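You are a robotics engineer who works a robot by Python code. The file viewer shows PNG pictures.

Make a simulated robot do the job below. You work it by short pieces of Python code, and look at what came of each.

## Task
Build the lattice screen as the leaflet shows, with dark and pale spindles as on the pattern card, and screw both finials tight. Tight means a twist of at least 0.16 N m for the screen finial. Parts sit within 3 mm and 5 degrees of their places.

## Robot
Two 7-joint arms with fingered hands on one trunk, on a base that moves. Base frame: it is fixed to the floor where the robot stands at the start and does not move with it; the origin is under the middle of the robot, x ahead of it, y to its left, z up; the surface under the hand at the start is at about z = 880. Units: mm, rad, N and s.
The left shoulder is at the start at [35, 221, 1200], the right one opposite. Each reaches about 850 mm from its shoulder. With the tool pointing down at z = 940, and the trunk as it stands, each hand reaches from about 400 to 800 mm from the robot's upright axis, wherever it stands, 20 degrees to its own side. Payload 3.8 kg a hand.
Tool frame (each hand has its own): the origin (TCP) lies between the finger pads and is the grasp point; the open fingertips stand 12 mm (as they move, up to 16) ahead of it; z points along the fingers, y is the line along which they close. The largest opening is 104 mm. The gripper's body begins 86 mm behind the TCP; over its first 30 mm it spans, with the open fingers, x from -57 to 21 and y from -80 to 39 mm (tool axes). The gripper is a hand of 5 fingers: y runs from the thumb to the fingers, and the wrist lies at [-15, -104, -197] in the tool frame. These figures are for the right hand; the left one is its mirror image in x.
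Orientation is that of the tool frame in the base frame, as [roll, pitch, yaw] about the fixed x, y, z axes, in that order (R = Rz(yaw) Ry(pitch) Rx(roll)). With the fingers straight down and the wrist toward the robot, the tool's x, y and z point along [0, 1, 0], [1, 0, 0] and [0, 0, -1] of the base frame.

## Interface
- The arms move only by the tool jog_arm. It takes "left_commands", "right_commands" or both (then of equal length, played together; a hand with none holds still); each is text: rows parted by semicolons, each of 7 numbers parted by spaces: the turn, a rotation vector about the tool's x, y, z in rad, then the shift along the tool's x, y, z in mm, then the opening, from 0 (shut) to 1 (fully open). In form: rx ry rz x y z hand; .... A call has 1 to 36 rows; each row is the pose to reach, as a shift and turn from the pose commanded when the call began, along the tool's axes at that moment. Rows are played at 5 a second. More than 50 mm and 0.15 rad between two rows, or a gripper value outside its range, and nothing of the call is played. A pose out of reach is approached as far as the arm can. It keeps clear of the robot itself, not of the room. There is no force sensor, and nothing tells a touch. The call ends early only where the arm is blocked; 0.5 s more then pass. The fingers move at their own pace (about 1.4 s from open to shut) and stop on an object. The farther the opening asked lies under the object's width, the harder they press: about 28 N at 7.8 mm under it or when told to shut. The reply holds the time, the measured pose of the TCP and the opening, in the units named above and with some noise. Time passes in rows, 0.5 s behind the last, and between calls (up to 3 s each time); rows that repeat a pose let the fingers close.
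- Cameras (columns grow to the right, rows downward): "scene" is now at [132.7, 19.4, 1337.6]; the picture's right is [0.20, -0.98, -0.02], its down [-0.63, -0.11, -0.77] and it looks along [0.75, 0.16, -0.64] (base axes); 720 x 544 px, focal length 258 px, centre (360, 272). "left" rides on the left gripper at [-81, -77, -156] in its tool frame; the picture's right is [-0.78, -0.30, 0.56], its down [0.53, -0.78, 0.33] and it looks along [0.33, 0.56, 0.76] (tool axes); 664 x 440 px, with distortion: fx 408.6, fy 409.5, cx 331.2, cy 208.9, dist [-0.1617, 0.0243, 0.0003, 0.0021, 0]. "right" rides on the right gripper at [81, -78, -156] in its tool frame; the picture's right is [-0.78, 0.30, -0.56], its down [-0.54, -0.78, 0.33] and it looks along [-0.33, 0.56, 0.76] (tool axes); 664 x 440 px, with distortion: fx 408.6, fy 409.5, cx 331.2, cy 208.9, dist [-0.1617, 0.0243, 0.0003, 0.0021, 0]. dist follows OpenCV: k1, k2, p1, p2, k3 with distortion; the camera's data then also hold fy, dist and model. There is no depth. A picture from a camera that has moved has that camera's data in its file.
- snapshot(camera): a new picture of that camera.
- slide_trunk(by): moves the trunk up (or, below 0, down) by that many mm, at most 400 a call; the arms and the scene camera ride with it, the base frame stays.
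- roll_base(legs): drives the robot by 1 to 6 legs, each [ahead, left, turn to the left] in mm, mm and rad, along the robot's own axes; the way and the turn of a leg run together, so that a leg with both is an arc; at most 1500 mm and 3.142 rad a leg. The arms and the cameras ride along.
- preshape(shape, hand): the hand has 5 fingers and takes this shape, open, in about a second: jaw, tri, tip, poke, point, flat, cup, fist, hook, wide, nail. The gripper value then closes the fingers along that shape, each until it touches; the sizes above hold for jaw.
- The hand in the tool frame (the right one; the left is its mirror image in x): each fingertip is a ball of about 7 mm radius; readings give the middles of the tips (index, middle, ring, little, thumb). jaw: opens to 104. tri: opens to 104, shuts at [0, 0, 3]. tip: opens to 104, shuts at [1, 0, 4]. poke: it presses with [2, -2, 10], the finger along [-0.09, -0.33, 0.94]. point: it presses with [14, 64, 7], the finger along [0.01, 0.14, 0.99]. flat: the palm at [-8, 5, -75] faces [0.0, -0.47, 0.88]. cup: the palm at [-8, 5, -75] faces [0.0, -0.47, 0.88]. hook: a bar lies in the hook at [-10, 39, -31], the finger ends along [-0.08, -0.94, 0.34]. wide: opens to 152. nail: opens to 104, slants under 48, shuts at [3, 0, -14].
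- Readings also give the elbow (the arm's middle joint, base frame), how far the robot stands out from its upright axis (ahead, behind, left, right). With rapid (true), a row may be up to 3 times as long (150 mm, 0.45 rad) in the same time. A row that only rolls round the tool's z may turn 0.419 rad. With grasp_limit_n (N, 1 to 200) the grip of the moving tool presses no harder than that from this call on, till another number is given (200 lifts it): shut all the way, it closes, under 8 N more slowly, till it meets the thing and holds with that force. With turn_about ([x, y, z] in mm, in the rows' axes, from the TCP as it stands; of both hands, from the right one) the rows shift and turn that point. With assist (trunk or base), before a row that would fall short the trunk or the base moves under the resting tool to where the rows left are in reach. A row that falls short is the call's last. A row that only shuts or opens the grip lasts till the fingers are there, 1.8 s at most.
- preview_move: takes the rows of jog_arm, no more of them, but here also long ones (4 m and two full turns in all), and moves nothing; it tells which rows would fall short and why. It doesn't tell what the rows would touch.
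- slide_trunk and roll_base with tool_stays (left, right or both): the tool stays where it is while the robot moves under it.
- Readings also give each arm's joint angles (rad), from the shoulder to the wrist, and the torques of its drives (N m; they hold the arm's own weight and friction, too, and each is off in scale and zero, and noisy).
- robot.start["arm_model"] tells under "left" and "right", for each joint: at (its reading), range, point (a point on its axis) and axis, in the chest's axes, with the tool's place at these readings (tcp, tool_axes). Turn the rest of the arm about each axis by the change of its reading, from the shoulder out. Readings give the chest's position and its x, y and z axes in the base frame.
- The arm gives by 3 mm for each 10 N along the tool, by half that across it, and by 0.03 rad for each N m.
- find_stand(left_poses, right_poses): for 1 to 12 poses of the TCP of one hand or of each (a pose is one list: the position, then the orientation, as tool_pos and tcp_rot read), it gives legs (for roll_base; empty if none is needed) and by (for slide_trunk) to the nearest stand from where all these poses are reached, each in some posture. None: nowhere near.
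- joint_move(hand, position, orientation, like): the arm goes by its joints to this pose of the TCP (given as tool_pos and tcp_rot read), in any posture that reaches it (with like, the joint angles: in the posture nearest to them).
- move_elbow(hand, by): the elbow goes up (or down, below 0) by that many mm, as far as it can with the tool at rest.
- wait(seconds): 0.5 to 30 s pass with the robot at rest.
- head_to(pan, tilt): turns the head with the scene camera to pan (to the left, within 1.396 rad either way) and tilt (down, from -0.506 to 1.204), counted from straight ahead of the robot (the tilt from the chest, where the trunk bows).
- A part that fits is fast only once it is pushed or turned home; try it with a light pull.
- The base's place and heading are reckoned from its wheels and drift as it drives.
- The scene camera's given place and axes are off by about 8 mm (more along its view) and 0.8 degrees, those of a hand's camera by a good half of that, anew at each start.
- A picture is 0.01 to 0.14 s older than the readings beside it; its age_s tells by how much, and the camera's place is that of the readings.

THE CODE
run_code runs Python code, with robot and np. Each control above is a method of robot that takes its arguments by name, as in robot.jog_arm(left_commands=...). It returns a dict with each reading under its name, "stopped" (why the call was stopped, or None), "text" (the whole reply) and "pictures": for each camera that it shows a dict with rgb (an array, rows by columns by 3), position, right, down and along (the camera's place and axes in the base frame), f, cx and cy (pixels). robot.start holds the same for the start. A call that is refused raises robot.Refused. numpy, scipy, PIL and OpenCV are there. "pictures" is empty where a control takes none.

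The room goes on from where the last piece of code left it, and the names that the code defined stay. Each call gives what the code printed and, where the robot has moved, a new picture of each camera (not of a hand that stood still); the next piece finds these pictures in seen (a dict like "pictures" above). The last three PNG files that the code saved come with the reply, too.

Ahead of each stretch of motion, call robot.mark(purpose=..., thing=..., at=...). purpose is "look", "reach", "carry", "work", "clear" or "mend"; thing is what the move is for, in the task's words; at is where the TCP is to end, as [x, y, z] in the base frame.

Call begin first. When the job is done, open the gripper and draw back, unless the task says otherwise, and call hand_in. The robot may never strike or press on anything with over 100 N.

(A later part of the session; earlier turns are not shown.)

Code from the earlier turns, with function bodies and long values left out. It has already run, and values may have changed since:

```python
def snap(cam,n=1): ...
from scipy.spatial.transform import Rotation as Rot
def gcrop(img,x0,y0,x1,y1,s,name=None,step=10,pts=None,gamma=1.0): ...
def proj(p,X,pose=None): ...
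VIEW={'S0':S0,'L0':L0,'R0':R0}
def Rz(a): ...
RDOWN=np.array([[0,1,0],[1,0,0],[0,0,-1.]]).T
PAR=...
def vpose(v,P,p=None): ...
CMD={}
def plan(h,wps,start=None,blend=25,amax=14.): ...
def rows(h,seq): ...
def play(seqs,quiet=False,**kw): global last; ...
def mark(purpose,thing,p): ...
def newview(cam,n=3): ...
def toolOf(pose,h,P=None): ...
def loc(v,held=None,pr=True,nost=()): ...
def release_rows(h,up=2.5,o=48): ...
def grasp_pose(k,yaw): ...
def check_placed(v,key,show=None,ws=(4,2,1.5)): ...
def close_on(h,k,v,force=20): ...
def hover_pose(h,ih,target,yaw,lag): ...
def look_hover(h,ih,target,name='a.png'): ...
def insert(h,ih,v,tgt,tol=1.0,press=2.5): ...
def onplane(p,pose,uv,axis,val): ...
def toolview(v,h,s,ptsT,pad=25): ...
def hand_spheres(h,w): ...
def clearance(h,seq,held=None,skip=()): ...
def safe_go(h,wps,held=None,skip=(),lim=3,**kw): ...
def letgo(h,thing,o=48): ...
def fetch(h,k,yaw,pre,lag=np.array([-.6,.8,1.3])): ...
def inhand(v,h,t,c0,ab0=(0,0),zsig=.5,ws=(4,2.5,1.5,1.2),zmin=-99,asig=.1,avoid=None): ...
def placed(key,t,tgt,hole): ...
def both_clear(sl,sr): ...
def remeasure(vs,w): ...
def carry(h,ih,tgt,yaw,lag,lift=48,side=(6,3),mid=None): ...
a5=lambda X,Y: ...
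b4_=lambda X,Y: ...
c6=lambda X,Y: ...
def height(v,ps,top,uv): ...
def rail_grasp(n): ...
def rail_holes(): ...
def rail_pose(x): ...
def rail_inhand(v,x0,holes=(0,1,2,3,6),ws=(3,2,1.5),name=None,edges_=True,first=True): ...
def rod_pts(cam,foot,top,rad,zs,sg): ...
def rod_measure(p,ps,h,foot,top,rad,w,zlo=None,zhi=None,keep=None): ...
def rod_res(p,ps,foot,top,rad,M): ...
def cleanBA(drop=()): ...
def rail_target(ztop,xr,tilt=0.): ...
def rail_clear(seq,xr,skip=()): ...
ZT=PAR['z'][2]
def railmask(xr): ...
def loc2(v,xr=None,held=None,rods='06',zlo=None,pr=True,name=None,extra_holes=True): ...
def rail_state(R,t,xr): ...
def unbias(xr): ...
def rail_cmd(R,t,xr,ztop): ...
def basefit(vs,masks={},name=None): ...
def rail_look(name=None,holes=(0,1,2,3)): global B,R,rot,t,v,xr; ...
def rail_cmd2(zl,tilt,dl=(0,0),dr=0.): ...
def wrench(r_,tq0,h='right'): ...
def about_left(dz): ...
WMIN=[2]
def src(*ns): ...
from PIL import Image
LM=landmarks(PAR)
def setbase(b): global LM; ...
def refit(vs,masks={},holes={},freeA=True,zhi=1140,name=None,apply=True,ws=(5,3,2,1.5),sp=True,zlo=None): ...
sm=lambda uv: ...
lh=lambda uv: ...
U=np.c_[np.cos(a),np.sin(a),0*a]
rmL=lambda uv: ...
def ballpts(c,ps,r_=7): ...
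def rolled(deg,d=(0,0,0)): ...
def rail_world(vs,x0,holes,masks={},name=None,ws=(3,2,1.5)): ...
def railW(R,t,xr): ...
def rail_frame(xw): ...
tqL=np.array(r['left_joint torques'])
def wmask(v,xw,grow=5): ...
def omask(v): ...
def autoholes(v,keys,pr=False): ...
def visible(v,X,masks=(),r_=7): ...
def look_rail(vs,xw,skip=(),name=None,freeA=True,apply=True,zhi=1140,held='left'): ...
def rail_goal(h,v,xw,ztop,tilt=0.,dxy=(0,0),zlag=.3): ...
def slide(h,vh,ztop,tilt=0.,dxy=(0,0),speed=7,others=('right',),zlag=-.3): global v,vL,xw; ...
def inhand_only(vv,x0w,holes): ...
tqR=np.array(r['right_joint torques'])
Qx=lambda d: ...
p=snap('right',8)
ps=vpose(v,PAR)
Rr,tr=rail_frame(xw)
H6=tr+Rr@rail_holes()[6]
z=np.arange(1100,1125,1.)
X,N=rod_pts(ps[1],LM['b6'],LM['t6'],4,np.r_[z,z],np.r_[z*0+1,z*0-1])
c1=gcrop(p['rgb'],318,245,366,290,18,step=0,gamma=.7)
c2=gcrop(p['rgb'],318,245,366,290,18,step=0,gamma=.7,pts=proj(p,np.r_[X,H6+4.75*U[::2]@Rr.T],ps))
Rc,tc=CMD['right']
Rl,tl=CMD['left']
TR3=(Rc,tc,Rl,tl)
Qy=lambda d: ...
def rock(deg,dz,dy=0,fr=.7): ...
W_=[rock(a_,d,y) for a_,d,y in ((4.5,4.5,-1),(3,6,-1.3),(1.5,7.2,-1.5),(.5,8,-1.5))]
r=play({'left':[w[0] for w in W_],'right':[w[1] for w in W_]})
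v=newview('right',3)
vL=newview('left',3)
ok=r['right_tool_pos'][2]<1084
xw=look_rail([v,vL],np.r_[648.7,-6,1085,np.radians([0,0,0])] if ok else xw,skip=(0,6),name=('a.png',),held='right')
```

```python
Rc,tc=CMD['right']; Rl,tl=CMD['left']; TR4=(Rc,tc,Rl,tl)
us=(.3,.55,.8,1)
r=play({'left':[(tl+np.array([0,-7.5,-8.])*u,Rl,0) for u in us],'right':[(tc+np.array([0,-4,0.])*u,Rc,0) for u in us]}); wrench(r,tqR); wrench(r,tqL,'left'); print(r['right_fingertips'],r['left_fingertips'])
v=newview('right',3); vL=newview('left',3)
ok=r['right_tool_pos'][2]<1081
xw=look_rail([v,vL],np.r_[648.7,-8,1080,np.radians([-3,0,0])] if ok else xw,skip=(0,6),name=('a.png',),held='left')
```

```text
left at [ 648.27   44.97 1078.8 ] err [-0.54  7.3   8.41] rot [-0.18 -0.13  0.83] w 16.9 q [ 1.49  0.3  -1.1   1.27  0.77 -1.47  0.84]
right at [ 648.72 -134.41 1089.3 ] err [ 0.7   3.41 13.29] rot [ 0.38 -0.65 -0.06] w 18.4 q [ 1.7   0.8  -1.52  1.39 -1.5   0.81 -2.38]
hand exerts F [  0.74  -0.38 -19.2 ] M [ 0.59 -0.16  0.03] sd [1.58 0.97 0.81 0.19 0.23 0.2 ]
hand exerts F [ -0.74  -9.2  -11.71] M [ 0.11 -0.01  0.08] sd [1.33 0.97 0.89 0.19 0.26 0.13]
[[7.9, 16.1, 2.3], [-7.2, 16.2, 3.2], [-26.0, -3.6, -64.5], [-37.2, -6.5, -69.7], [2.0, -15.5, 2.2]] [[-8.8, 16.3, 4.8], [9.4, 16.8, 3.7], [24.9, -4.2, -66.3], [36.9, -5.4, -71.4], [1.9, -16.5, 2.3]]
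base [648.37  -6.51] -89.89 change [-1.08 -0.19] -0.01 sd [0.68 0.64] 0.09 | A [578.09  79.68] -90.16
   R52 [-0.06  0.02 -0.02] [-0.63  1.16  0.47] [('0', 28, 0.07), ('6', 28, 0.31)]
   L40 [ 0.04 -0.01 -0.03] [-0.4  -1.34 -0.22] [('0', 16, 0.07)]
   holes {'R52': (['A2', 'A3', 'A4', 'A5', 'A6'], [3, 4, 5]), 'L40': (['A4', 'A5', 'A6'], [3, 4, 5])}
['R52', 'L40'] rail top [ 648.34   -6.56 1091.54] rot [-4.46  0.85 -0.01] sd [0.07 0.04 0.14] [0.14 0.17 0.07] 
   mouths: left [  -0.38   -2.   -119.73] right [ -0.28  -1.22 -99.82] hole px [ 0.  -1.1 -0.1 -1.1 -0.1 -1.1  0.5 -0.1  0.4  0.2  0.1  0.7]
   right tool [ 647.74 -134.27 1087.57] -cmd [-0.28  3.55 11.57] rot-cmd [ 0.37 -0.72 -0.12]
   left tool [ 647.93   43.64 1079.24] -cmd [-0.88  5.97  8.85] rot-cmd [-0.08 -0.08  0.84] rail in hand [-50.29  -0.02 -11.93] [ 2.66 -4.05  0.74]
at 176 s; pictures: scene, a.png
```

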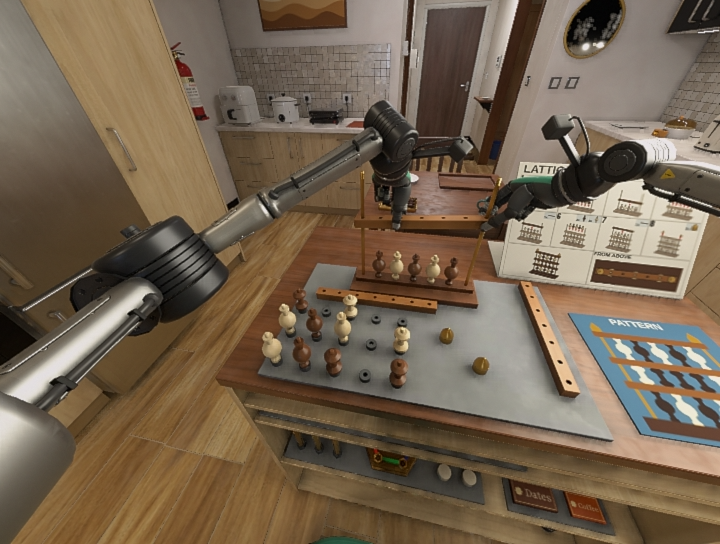

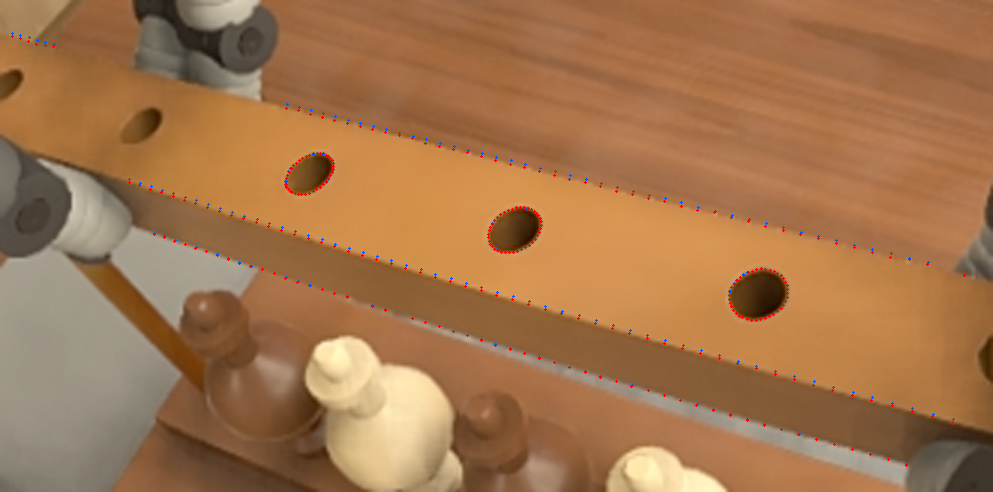

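```python
Rc,tc=CMD['right']; Rl,tl=CMD['left']; print(tl,tc)
TLn=np.array([648.8,46.3,1078.5]); TRn=np.array([648.2,-133.3,1077.5])
sl=[(tl*(1-u)+TLn*u,Rl,0) for u in (.4,.8)]+[(TLn+[0,0,d],Rl,0) for d in (2,5,7.5,9.5)]
sr=[(tc*(1-u)+TRn*u,Rc,0) for u in (.4,.8,1)]
r=play({'left':sl,'right':sr}); wrench(r,tqR); wrench(r,tqL,'left'); print(r['right_fingertips'],r['left_fingertips'])
v=newview('right',3); vL=newview('left',3)
zl,zr=r['left_tool_pos'][2]-1079.2,r['right_tool_pos'][2]-1088.3; print(zl,zr)
xw=look_rail([v,vL],xw+np.r_[0,0,.7*zl+.3*zr,(zl-zr)/180,0,0],skip=(0,6),name=('a.png',),held='left')
```

```text
[ 648.81   37.67 1070.39] [ 648.02 -137.82 1076.01]
left at [ 648.16   45.22 1080.4 ] err [-0.64 -1.08 -7.6 ] rot [0.1  0.79 0.31] w 16.7 q [ 1.49  0.31 -1.09  1.28  0.79 -1.48  0.82]
right at [ 649.37 -134.12 1089.1 ] err [ 1.17 -0.82 11.6 ] rot [ 0.38 -0.27 -0.09] w 18.0 q [ 1.71  0.8  -1.52  1.4  -1.51  0.81 -2.37]
hand exerts F [  3.77   0.65 -18.15] M [ 0.48 -0.19  0.05] sd [1.58 0.98 0.81 0.19 0.23 0.2 ]
hand exerts F [-3.34  3.58 13.07] M [-0.09 -0.07  0.01] sd [1.32 0.97 0.9  0.19 0.26 0.13]
[[8.3, 16.9, 3.2], [-7.2, 16.2, 3.2], [-26.0, -3.6, -64.5], [-37.2, -6.5, -69.7], [1.9, -15.8, 3.0]] [[-8.8, 16.3, 4.8], [9.0, 17.7, 4.1], [24.9, -4.2, -66.3], [36.9, -5.4, -71.4], [0.3, -16.4, 2.0]]
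1.2000000000000455 0.7999999999999545
base [649.18  -6.2 ] -89.83 change [0.81 0.31] 0.06 sd [0.34 0.28] 0.08 | A [579.02  79.57] -90.15
   R53 [ 0.02 -0.01  0.04] [-0.34  0.31  0.62] [('0', 28, 0.07), ('6', 28, 0.37)]
   L41 [-0.07 -0.03  0.03] [-0.69  1.01 -0.15] [('0', 15, 0.21)]
   holes {'R53': (['A2', 'A3', 'A4', 'A5', 'A6', 'C1'], [3, 4, 5]), 'L41': (['A4', 'A5', 'A6'], [3, 4, 5])}
['R53', 'L41'] rail top [ 649.13   -6.27 1090.82] rot [-4.53  0.14  0.11] sd [0.07 0.04 0.14] [0.14 0.18 0.07] 
   mouths: left [  -0.35   -2.05 -120.6 ] right [   0.16   -1.25 -100.38] hole px [-0.  -0.7 -0.1 -0.9 -0.1 -1.   0.7 -0.2  0.5  0.2  0.   0.8]
   right tool [ 649.33 -134.1  1086.82] -cmd [ 1.13 -0.8   9.32] rot-cmd [ 0.44 -0.47 -0.16]
   left tool [ 648.43   45.57 1080.58] -cmd [-0.37 -0.73 -7.42] rot-cmd [0.15 0.61 0.48] rail in hand [-51.88   0.39 -10.08] [ 1.24 -4.36  0.23]
at 178 s; pictures: scene, a.png
```

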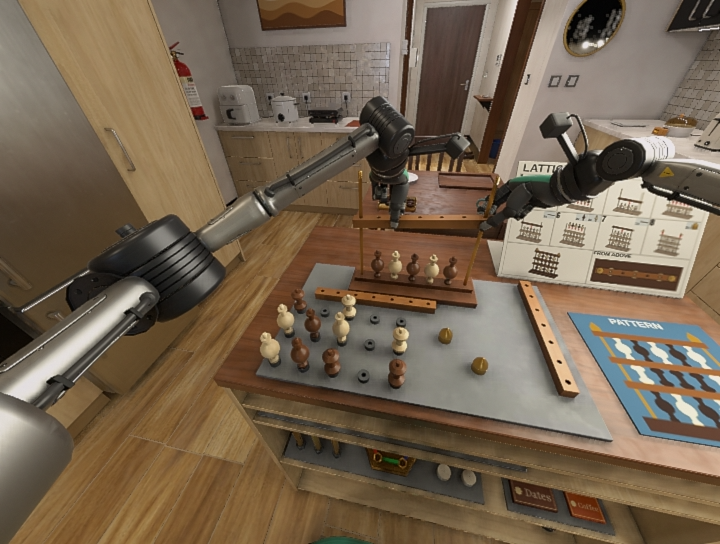

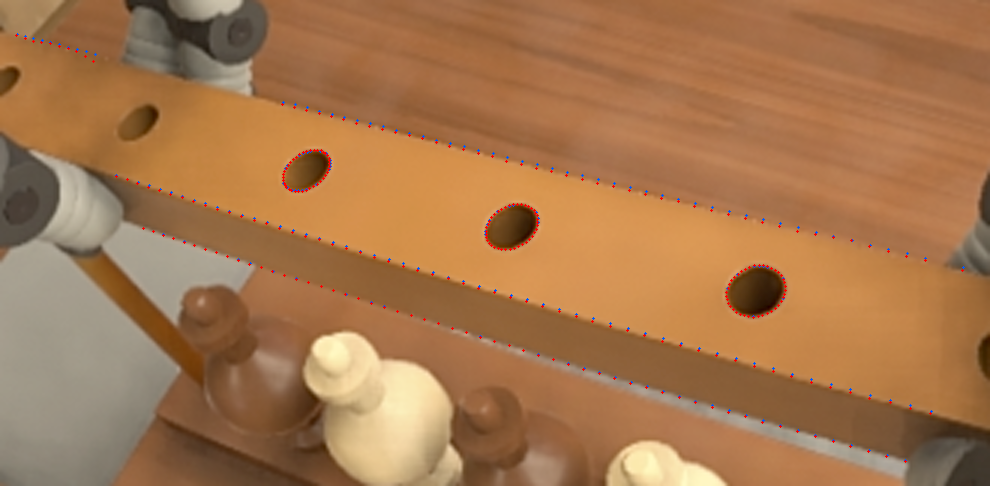

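```python
Rc,tc=CMD['right']; Rl,tl=CMD['left']
us=(.4,.75,1)
r=play({'left':[(tl+np.array([0,0,4.5])*u,Rl,0) for u in us],'right':[(tc+np.array([0,2.,-1])*u,Rc,0) for u in us]}); wrench(r,tqR); wrench(r,tqL,'left'); print(r['right_fingertips'],r['left_fingertips'])
v=newview('right',3); vL=newview('left',3)
zl,zr=r['left_tool_pos'][2]-1079.9,r['right_tool_pos'][2]-1088.8; print(zl,zr)
xw=look_rail([v,vL],xw+np.r_[0,0,.7*zl+.3*zr,(zl-zr)/180,0,0],skip=(0,6),name=('a.png',),held='left')
```

```text
left at [ 647.68   45.94 1081.3 ] err [ -1.12  -0.36 -11.2 ] rot [0.16 0.85 0.31] w 16.6 q [ 1.5   0.31 -1.09  1.28  0.79 -1.49  0.82]
right at [ 649.   -134.52 1089.6 ] err [ 0.8  -3.22 13.1 ] rot [ 0.55 -0.36 -0.16] w 18.0 q [ 1.71  0.8  -1.52  1.4  -1.51  0.81 -2.36]
hand exerts F [  4.33   3.06 -19.37] M [ 0.45 -0.16  0.13] sd [1.58 0.98 0.81 0.19 0.23 0.2 ]
hand exerts F [-4.24  3.12 19.29] M [-0.07  0.06  0.03] sd [1.32 0.97 0.9  0.19 0.26 0.13]
[[8.6, 15.4, 3.1], [-7.9, 18.1, 2.5], [-26.0, -3.6, -64.5], [-37.2, -6.5, -69.7], [1.9, -15.8, 3.0]] [[-8.4, 16.8, 4.2], [9.0, 17.7, 4.1], [24.9, -4.2, -66.3], [36.9, -5.4, -71.4], [0.3, -16.4, 2.0]]
1.3999999999998636 0.7999999999999545
base [648.47  -5.72] -89.59 change [-0.7   0.48] 0.23 sd [0.33 0.28] 0.08 | A [578.64  80.03] -90.11
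   R54 [ 0.01 -0.03  0.01] [-0.8  -0.09  0.11] [('0', 33, 0.08), ('6', 29, 0.21)]
   L42 [ 0.03  0.03 -0.04] [-0.05 -1.2  -0.65] [('0', 17, 0.13)]
   holes {'R54': (['A2', 'A3', 'A4', 'A5', 'A6', 'C1'], [3, 4, 5]), 'L42': (['A4', 'A5', 'A6'], [3, 4, 5])}
['R54', 'L42'] rail top [ 648.29   -5.75 1091.48] rot [-4.72  0.4   0.02] sd [0.07 0.04 0.14] [0.14 0.18 0.07] 
   mouths: left [  -0.41   -2.1  -120.34] right [ -0.23  -1.24 -99.31] hole px [ 0.  -0.9 -0.1 -1.1 -0.  -1.3  0.6 -0.1  0.3  0.2  0.   0.4]
   right tool [ 649.31 -133.17 1087.17] -cmd [ 1.11 -1.87 10.67] rot-cmd [ 0.41 -0.49 -0.22]
   left tool [ 647.38   46.14 1082.21] -cmd [ -1.42  -0.16 -10.29] rot-cmd [0.3  0.79 0.5 ] rail in hand [-51.9    0.55  -9.24] [ 1.33 -4.68  0.1 ]
at 179 s; pictures: scene, a.png
```

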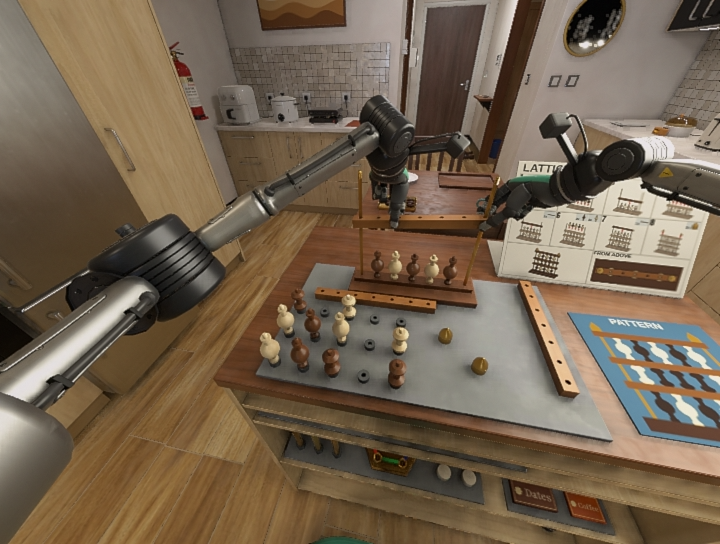

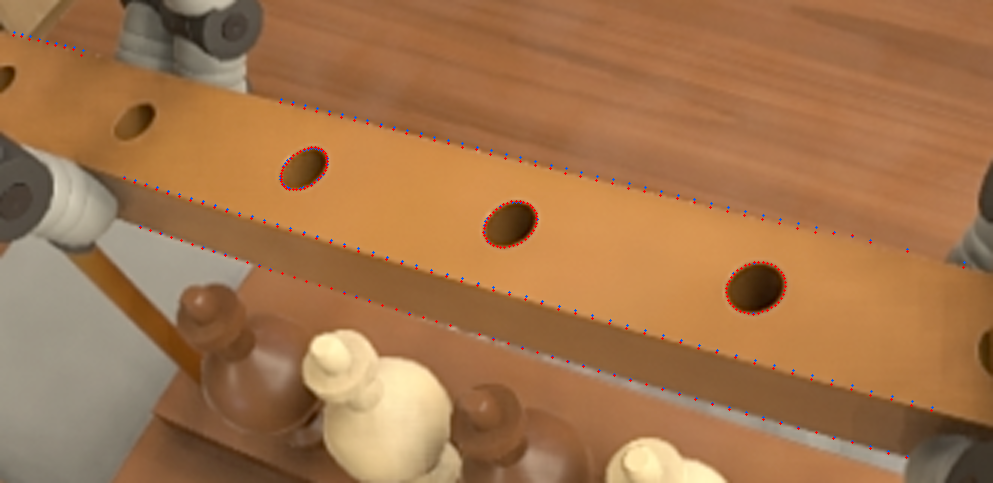

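```python
Rr,tr=rail_frame(xw); H6=tr+Rr@rail_holes()[6]; print(H6,ZT-H6[2],LM['t6'])
WMIN[0]=2
Rc,tc=CMD['right']; Rl,tl=CMD['left']; TLn=np.array([648.8,46.0,1079.])
def rod_gap(R_,p_,o,i='6'):
    S=hand_spheres('right',o); X=S[:,:3]@R_.T+p_; d=np.hypot(np.maximum(np.linalg.norm(X[:,:2]-LM['t'+i][:2],axis=1)-3.5,0),np.maximum(X[:,2]-ZT,0))-S[:,3]; k=np.argsort(d); k=[j for j in k if S[j,2]<-20][:2]
    return [(S[j,:3].round(0).tolist(),d[j].round(1).item()) for j in k]
for yaw,ti,pi_ in ((28,7,0),(28,10,0),(20,10,0),(30,5,0),(28,7,-6),(28,7,6)):
    Rp=Qx(ti)@Rz(np.radians(yaw))@Qy(-pi_)@RDOWN; pp=np.r_[LM['t6'][:2],H6[2]+6.5]-Rp@np.array([0,1,3.3])
    tips=np.array([[9,10,3.5],[-9,10,3.5],[0,-10,3]])@Rp.T+pp-np.r_[LM['t6'][:2],H6[2]]
    top=(LM['t6']-pp)@Rp
    print(yaw,ti,pi_,'rod top in tool',top,'tips',tips.round(1).tolist(),rod_gap(Rp,pp,6)); both_clear([(TLn,Rl,.17)],[(pp,Rp,.06)])
    print(robot.preview_move(right_commands=rows('right',[(tc+[0,0,40],Rc,.3),(pp,Rp,.06)]))['text'][:110])
gcrop(VIEW[newview('scene',4)]['rgb'],400,90,620,260,7,'a.png',step=0,gamma=.7);
```

```text
[ 649.29 -133.23 1101.99] 79.38247853411212 [ 649.38 -133.64 1181.38]
28 7 0 rod top in tool [  7.84   5.17 -69.04] tips [[3.7, 12.1, 7.8], [12.2, -3.7, 5.8], [-9.7, -5.2, 6.2]] [([9.0, 25.0, -72.0], 6.1), ([8.0, 22.0, -88.0], 7.3)]
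hands apart [26.]
every row is in reach
right fingertips at the last pose, as now bent (base frame): [[759.0, -19.0, 1111.0], [7
28 10 0 rod top in tool [ 11.17   6.94 -68.48] tips [[3.7, 12.0, 8.4], [12.2, -3.6, 5.7], [-9.7, -5.1, 5.9]] [([9.0, 25.0, -72.0], 4.6), ([9.0, 27.0, -60.0], 6.8)]
hands apart [34.]
every row is in reach
right fingertips at the last pose, as now bent (base frame): [[759.0, -19.0, 1112.0], [7
20 10 0 rod top in tool [ 11.89   5.33 -68.48] tips [[5.4, 11.4, 8.3], [11.5, -5.3, 5.4], [-10.3, -3.8, 6.1]] [([9.0, 25.0, -72.0], 6.1), ([8.0, 22.0, -88.0], 7.8)]
hands apart [21.]
every row is in reach
right fingertips at the last pose, as now bent (base frame): [[762.0, -19.0, 1111.0], [7
30 5 0 rod top in tool [  5.5    4.18 -69.31] tips [[3.3, 12.3, 7.4], [12.3, -3.3, 6.0], [-9.5, -5.5, 6.3]] [([9.0, 25.0, -72.0], 7.3), ([8.0, 22.0, -88.0], 7.8)]
hands apart [24.]
every row is in reach
right fingertips at the last pose, as now bent (base frame): [[759.0, -19.0, 1110.0], [7
28 7 -6 rod top in tool [  7.84  -2.41 -69.08] tips [[3.7, 12.2, 6.8], [12.1, -3.6, 4.9], [-9.6, -5.3, 7.3]] [([-0.0, -23.0, -32.0], 7.1), ([-0.0, -28.0, -45.0], 11.2)]
hands apart [21.]
right hand would fall short: row 2 (row 2: joint 7 at its end (1 is at the shoulder); short by 1.0 mm and 0.05
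28 7 6 rod top in tool [  7.84  12.71 -68.21] tips [[3.7, 12.0, 8.7], [12.1, -3.8, 6.8], [-9.7, -5.0, 5.0]] [([9.0, 25.0, -72.0], -0.5), ([9.0, 27.0, -60.0], 1.6)]
hands apart [34.]
every row is in reach
right fingertips at the last pose, as now bent (base frame): [[759.0, -19.0, 1112.0], [7
at 179 s; pictures: scene, a.png
```

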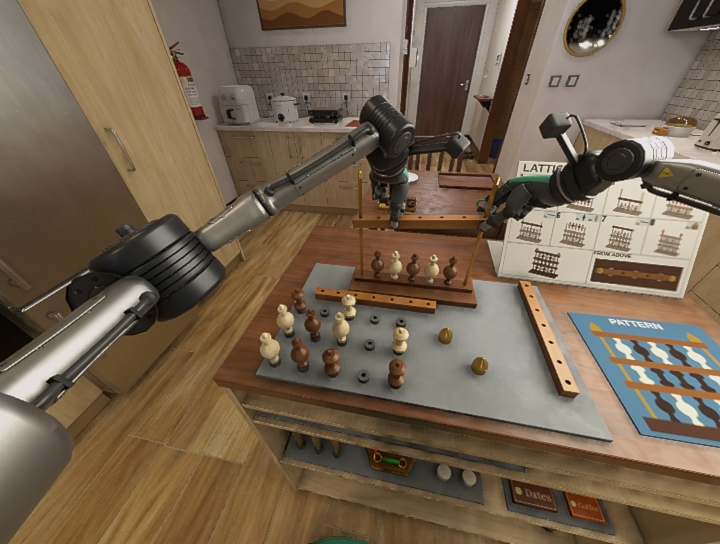

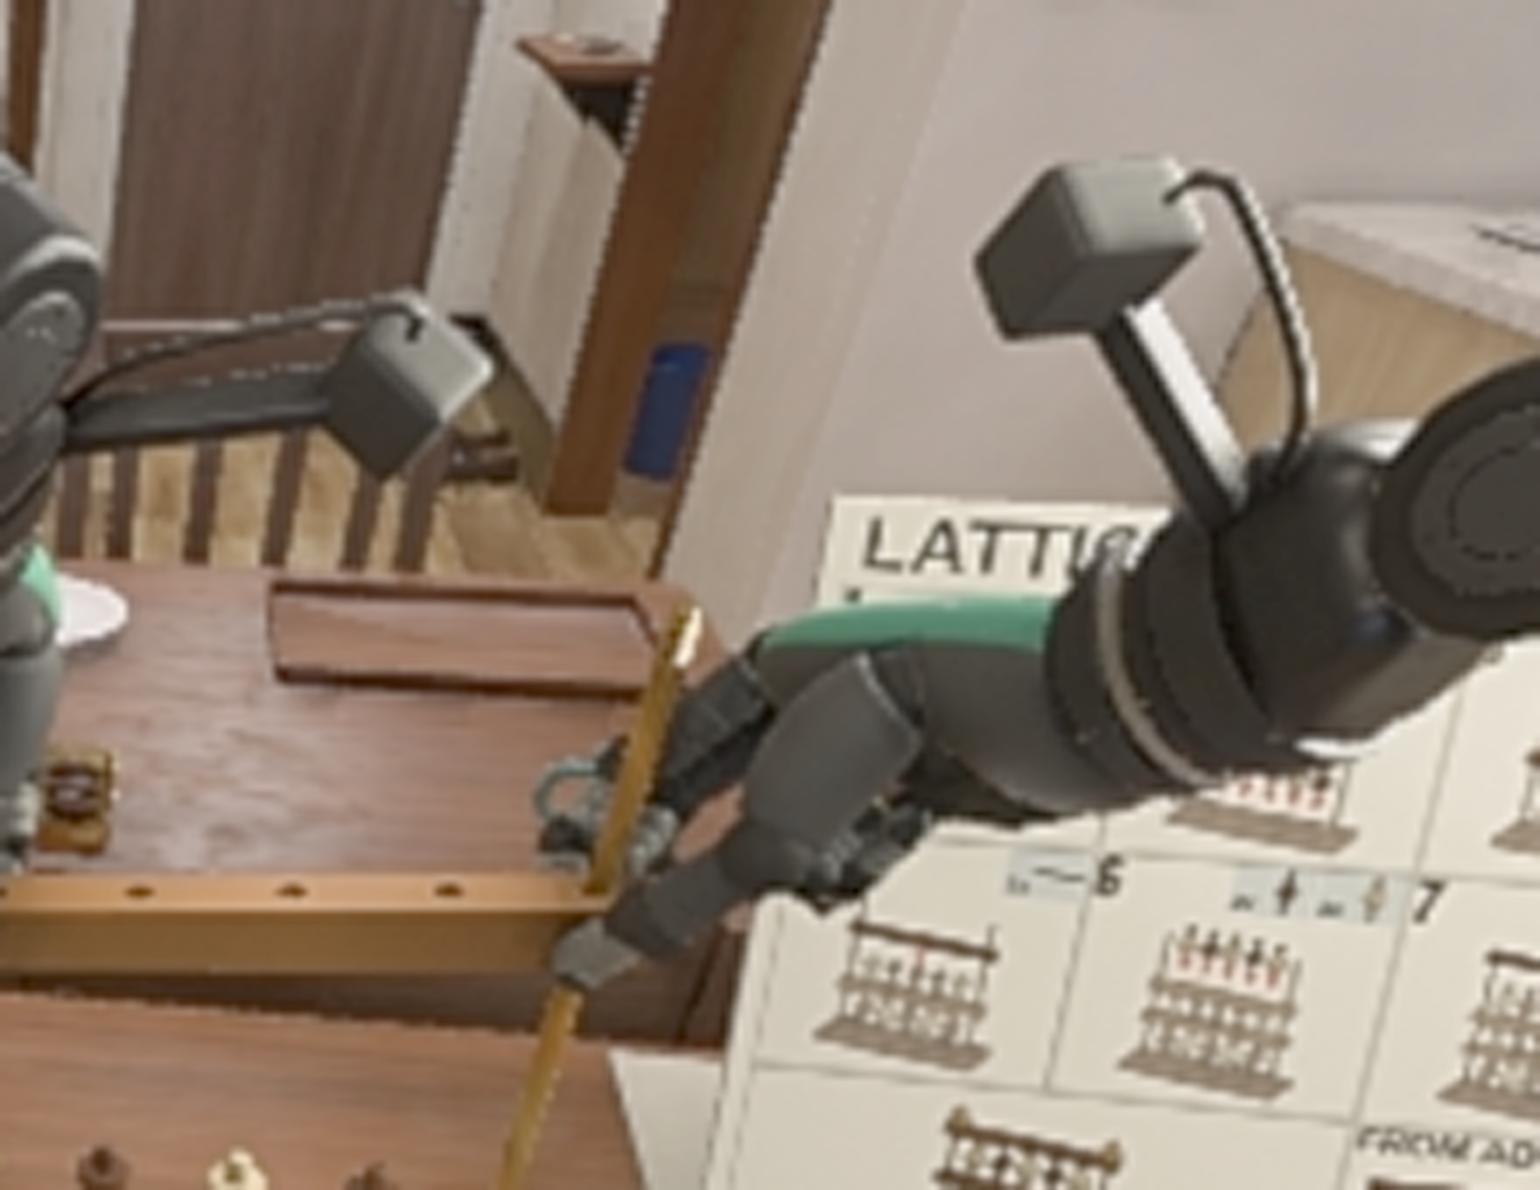

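```python
Rc,tc=CMD['right']; Rl,tl=CMD['left']
Rp=Qx(7)@Rz(np.radians(23))@RDOWN; PP=np.r_[LM['t6'][:2],H6[2]+6.5]-Rp@np.array([0,1.5,3.3]); print(PP)
mark('mend','first rail',PP)
tn=np.array([648.3,-133.5,1088.])
r=play({'right':[(tc*.5+tn*.5,Rc,0),(tn,Rc,0),(tn,Rc,38/104)],'left':[(tl*.5+TLn*.5,Rl,0),(TLn,Rl,0)]},quiet=True)
sr=plan('right',[(np.array([648.3,-134,1116.]),None,None,14),(PP+[0,0,7],Rp,26,30)],blend=6)
for p_,R_,o in sr[::2]: print(p_,rod_gap(R_,p_,o*104)[0])
both_clear([(TLn,Rl,.17)],sr)
r=play({'right':sr+[(sr[-1][0],Rp,7/104)]}); tqR=np.array(r['right_joint torques']); print(r['right_fingertips'])
v=newview('right',3); PAR['v'+v]=np.zeros(6); sv=newview('scene',3)
xw=look_rail([v,sv],xw,skip=(0,6),held=None); R,t=toolOf(vpose(v,PAR),'right'); Rr,tr=rail_frame(xw); H6=tr+Rr@rail_holes()[6]
print('tips - hole',np.array(r['right_fingertips'])[[0,1,4]]@R.T+t-H6,'rod - hole',LM['t6']-H6)
```

```text
[ 648.   -134.63 1111.7 ]
[ 648.3  -133.65 1096.66] ([9.0, 34.0, -24.0], 21.5)
[ 648.29 -134.03 1116.11] ([9.0, 34.0, -24.0], 21.1)
[ 648.21 -134.19 1116.82] ([9.0, 33.0, -24.0], 18.7)
[ 648.12 -134.37 1117.57] ([9.0, 26.0, -72.0], 13.4)
[ 648.04 -134.54 1118.32] ([9.0, 26.0, -72.0], 10.5)
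[ 648.   -134.63 1118.7 ] ([9.0, 26.0, -72.0], 10.5)
hands apart [55. 60. 61. 55. 49. 43. 37. 31. 26. 22. 21.]
right at [ 647.91 -134.85 1118.5 ] err [-0.09 -0.22 -0.2 ] rot [ 0.09  0.31 -0.23] w 8.4 q [ 1.83  0.64 -1.52  1.26 -1.55  1.06 -2.87]
[[7.5, 7.4, 2.8], [-8.2, 7.1, 1.8], [-25.0, -7.8, -57.0], [-36.0, -7.8, -63.1], [-0.3, -7.9, 1.4]]
base [650.29  -6.16] -89.68 change [ 1.82 -0.43] -0.09 sd [0.56 0.36] 0.12 | A [580.15  79.64] -89.86
   R55 [ 0.01  0.06 -0.09] [ 0.22 -0.06  1.36] [('0', 41, 0.11), ('6', 87, 0.22)]
   S18 [-0.01  0.02 -0.05] [0.22 0.04 1.64] [('0', 112, 0.21), ('6', 93, 0.28)]
   holes {'R55': (['A4', 'A5', 'A6'], [3, 4, 5]), 'S18': (['A0', 'A1', 'A2', 'A3', 'A4', 'A5', 'A6', 'C0', 'C2', 'C3', 'C4', 'C5', 'C6', 'C1'], [])}
['R55', 'S18'] rail top [ 651.57   -5.06 1088.94] rot [-4.17  0.    0.4 ] sd [0.1  0.1  0.15] [0.1  0.19 0.07] 
   mouths: left [   0.39   -0.7  -121.69] right [   2.17   -0.01 -103.08] hole px [ 0.5  0.8 -0.   0.2 -0.9 -0.6]
   right tool [ 650.91 -135.41 1118.35] -cmd [ 2.91 -0.78 -0.35] rot-cmd [ 0.04  0.2  -0.2 ]
tips - hole [[ 1.65  7.27 18.51]
 [ 7.46 -7.33 17.7 ]
 [-9.43 -5.92 18.33]] rod - hole [-2.16 -1.45 83.13]
at 184 s; pictures: scene, right
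```

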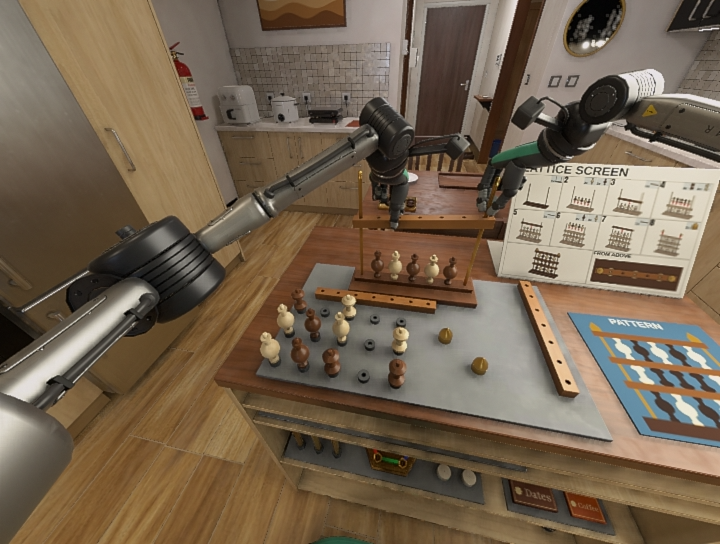

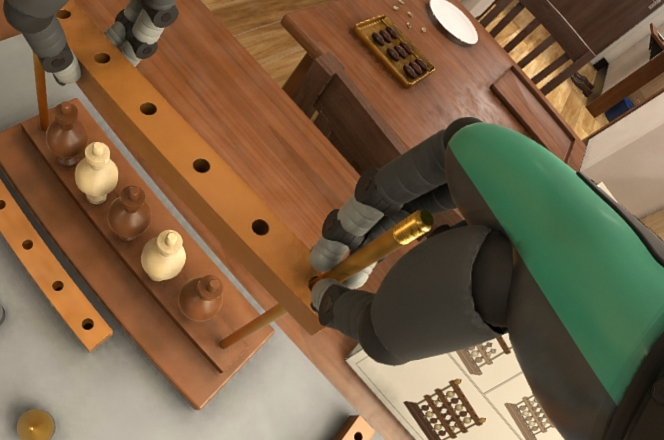

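```python
Rc,tc=CMD['right']; TP=tc+[0,0,-7.5]; o7=7/104
r=play({'right':[(TP+[0,0,-d],Rc,o7) for d in (-4,0,4,8,12,15.5,18.5)]}); wrench(r,tqR); wrench(r,tqL,'left'); print(r['right_fingertips'])
v=newview('right',3); vL=newview('left',3)
xw=look_rail([v,vL],np.r_[649,-6,1091,np.radians([-4.4,0,0])] if r['right_tool_pos'][2]>1107 else np.r_[649,-6,1088,np.radians([-2,0,0])],skip=(0,6),name=('a.png',),held='left')
```

```text
right at [ 647.28 -134.82 1111.8 ] err [-0.72 -0.19 19.1 ] rot [ 0.25 -0.8  -0.29] w 7.3 q [ 1.81  0.66 -1.52  1.28 -1.57  1.03 -2.86]
hand exerts F [  7.93   3.99 -35.46] M [0.35 0.01 0.24] sd [1.43 0.9  0.85 0.19 0.26 0.15]
hand exerts F [-7.73  3.02  1.05] M [0.04 0.01 0.12] sd [1.33 0.97 0.89 0.19 0.26 0.13]
[[8.1, 7.2, 3.5], [-9.3, 7.7, 1.5], [-25.0, -5.3, -60.8], [-37.0, -7.0, -67.0], [-0.3, -7.9, 1.4]]
base [648.43  -5.46] -89.69 change [-1.87  0.69] -0.01 sd [0.63 0.61] 0.09 | A [578.77  80.26] -90.12
   R56 [-0.01 -0.01 -0.09] [-0.45  0.07  0.03] [('0', 49, 0.1), ('6', 84, 0.22)]
   L43 [0.05 0.02 0.03] [ 0.08 -0.61  0.1 ] [('0', 19, 0.08)]
   holes {'R56': (['A4', 'A5', 'A6'], [3, 4, 5]), 'L43': (['A4', 'A5', 'A6'], [3, 4, 5])}
['R56', 'L43'] rail top [ 648.17   -5.3  1090.87] rot [-4.55 -0.37  0.12] sd [0.08 0.04 0.15] [0.16 0.13 0.09] 
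   mouths: left [  -0.36   -1.82 -120.59] right [   0.11   -1.01 -100.29] hole px [ 0.   0.2  0.   0.1 -0.   0.1  0.1 -0.2 -0.2 -0.1 -0.3 -0. ]
   right tool [ 647.98 -134.52 1111.36] -cmd [-0.02  0.11 18.66] rot-cmd [ 0.28 -0.94 -0.33]
   left tool [ 647.13   46.19 1080.35] -cmd [-1.67  0.19  1.35] rot-cmd [0.01 0.03 0.28] rail in hand [-51.55   1.02 -10.2 ] [ 1.32 -4.23 -0.14]
at 186 s; pictures: scene, right, a.png
```

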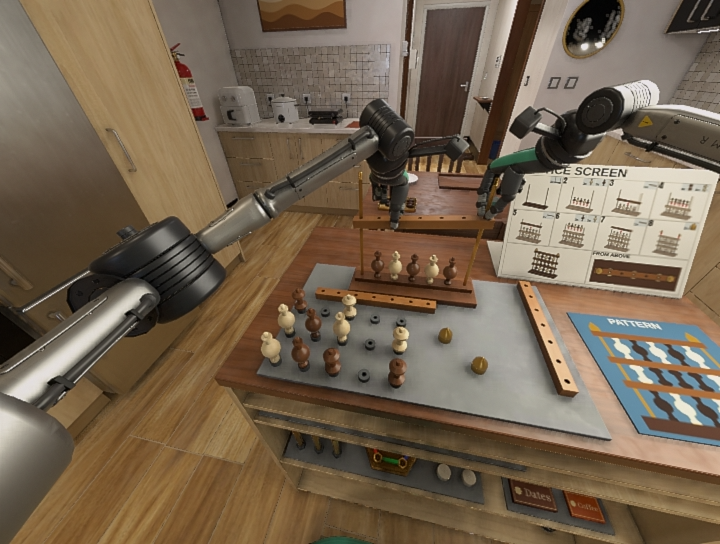

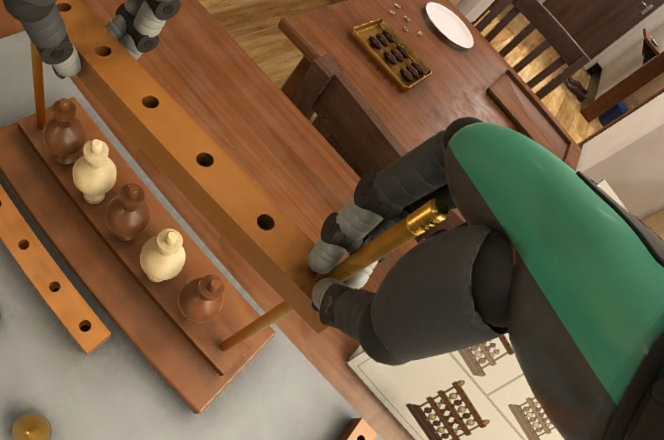

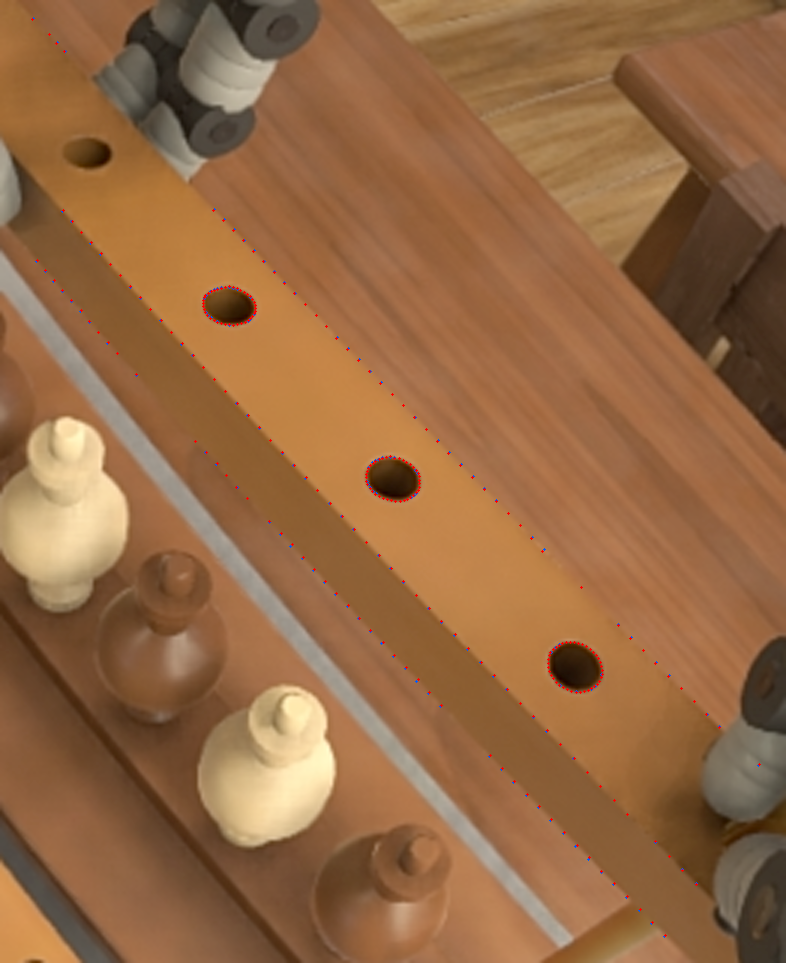

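```python
p=snap('right',6); ps=vpose(v,PAR); R,t=toolOf(ps,'right'); Rr,tr=rail_frame(xw); H6=tr+Rr@rail_holes()[6]
print('tips - hole',np.array(r['right_fingertips'])[[0,1,4]]@R.T+t-H6,'rod top in tool',(LM['t6']-t)@R)
gcrop(p['rgb'],280,170,480,340,8,'a.png',step=0,gamma=.5)
gcrop(VIEW['R55']['rgb'],280,170,480,340,8,'b.png',step=0,gamma=.5)
gcrop(snap('scene',8)['rgb'],460,140,540,240,14,'c.png',step=0,gamma=.6);
```

```text
tips - hole [[ 2.43  8.9   8.22]
 [ 9.6  -7.09  8.32]
 [-8.27 -4.82  8.4 ]] rod top in tool [  8.31   6.02 -69.28]
at 186 s; pictures: a.png, b.png, c.png
```

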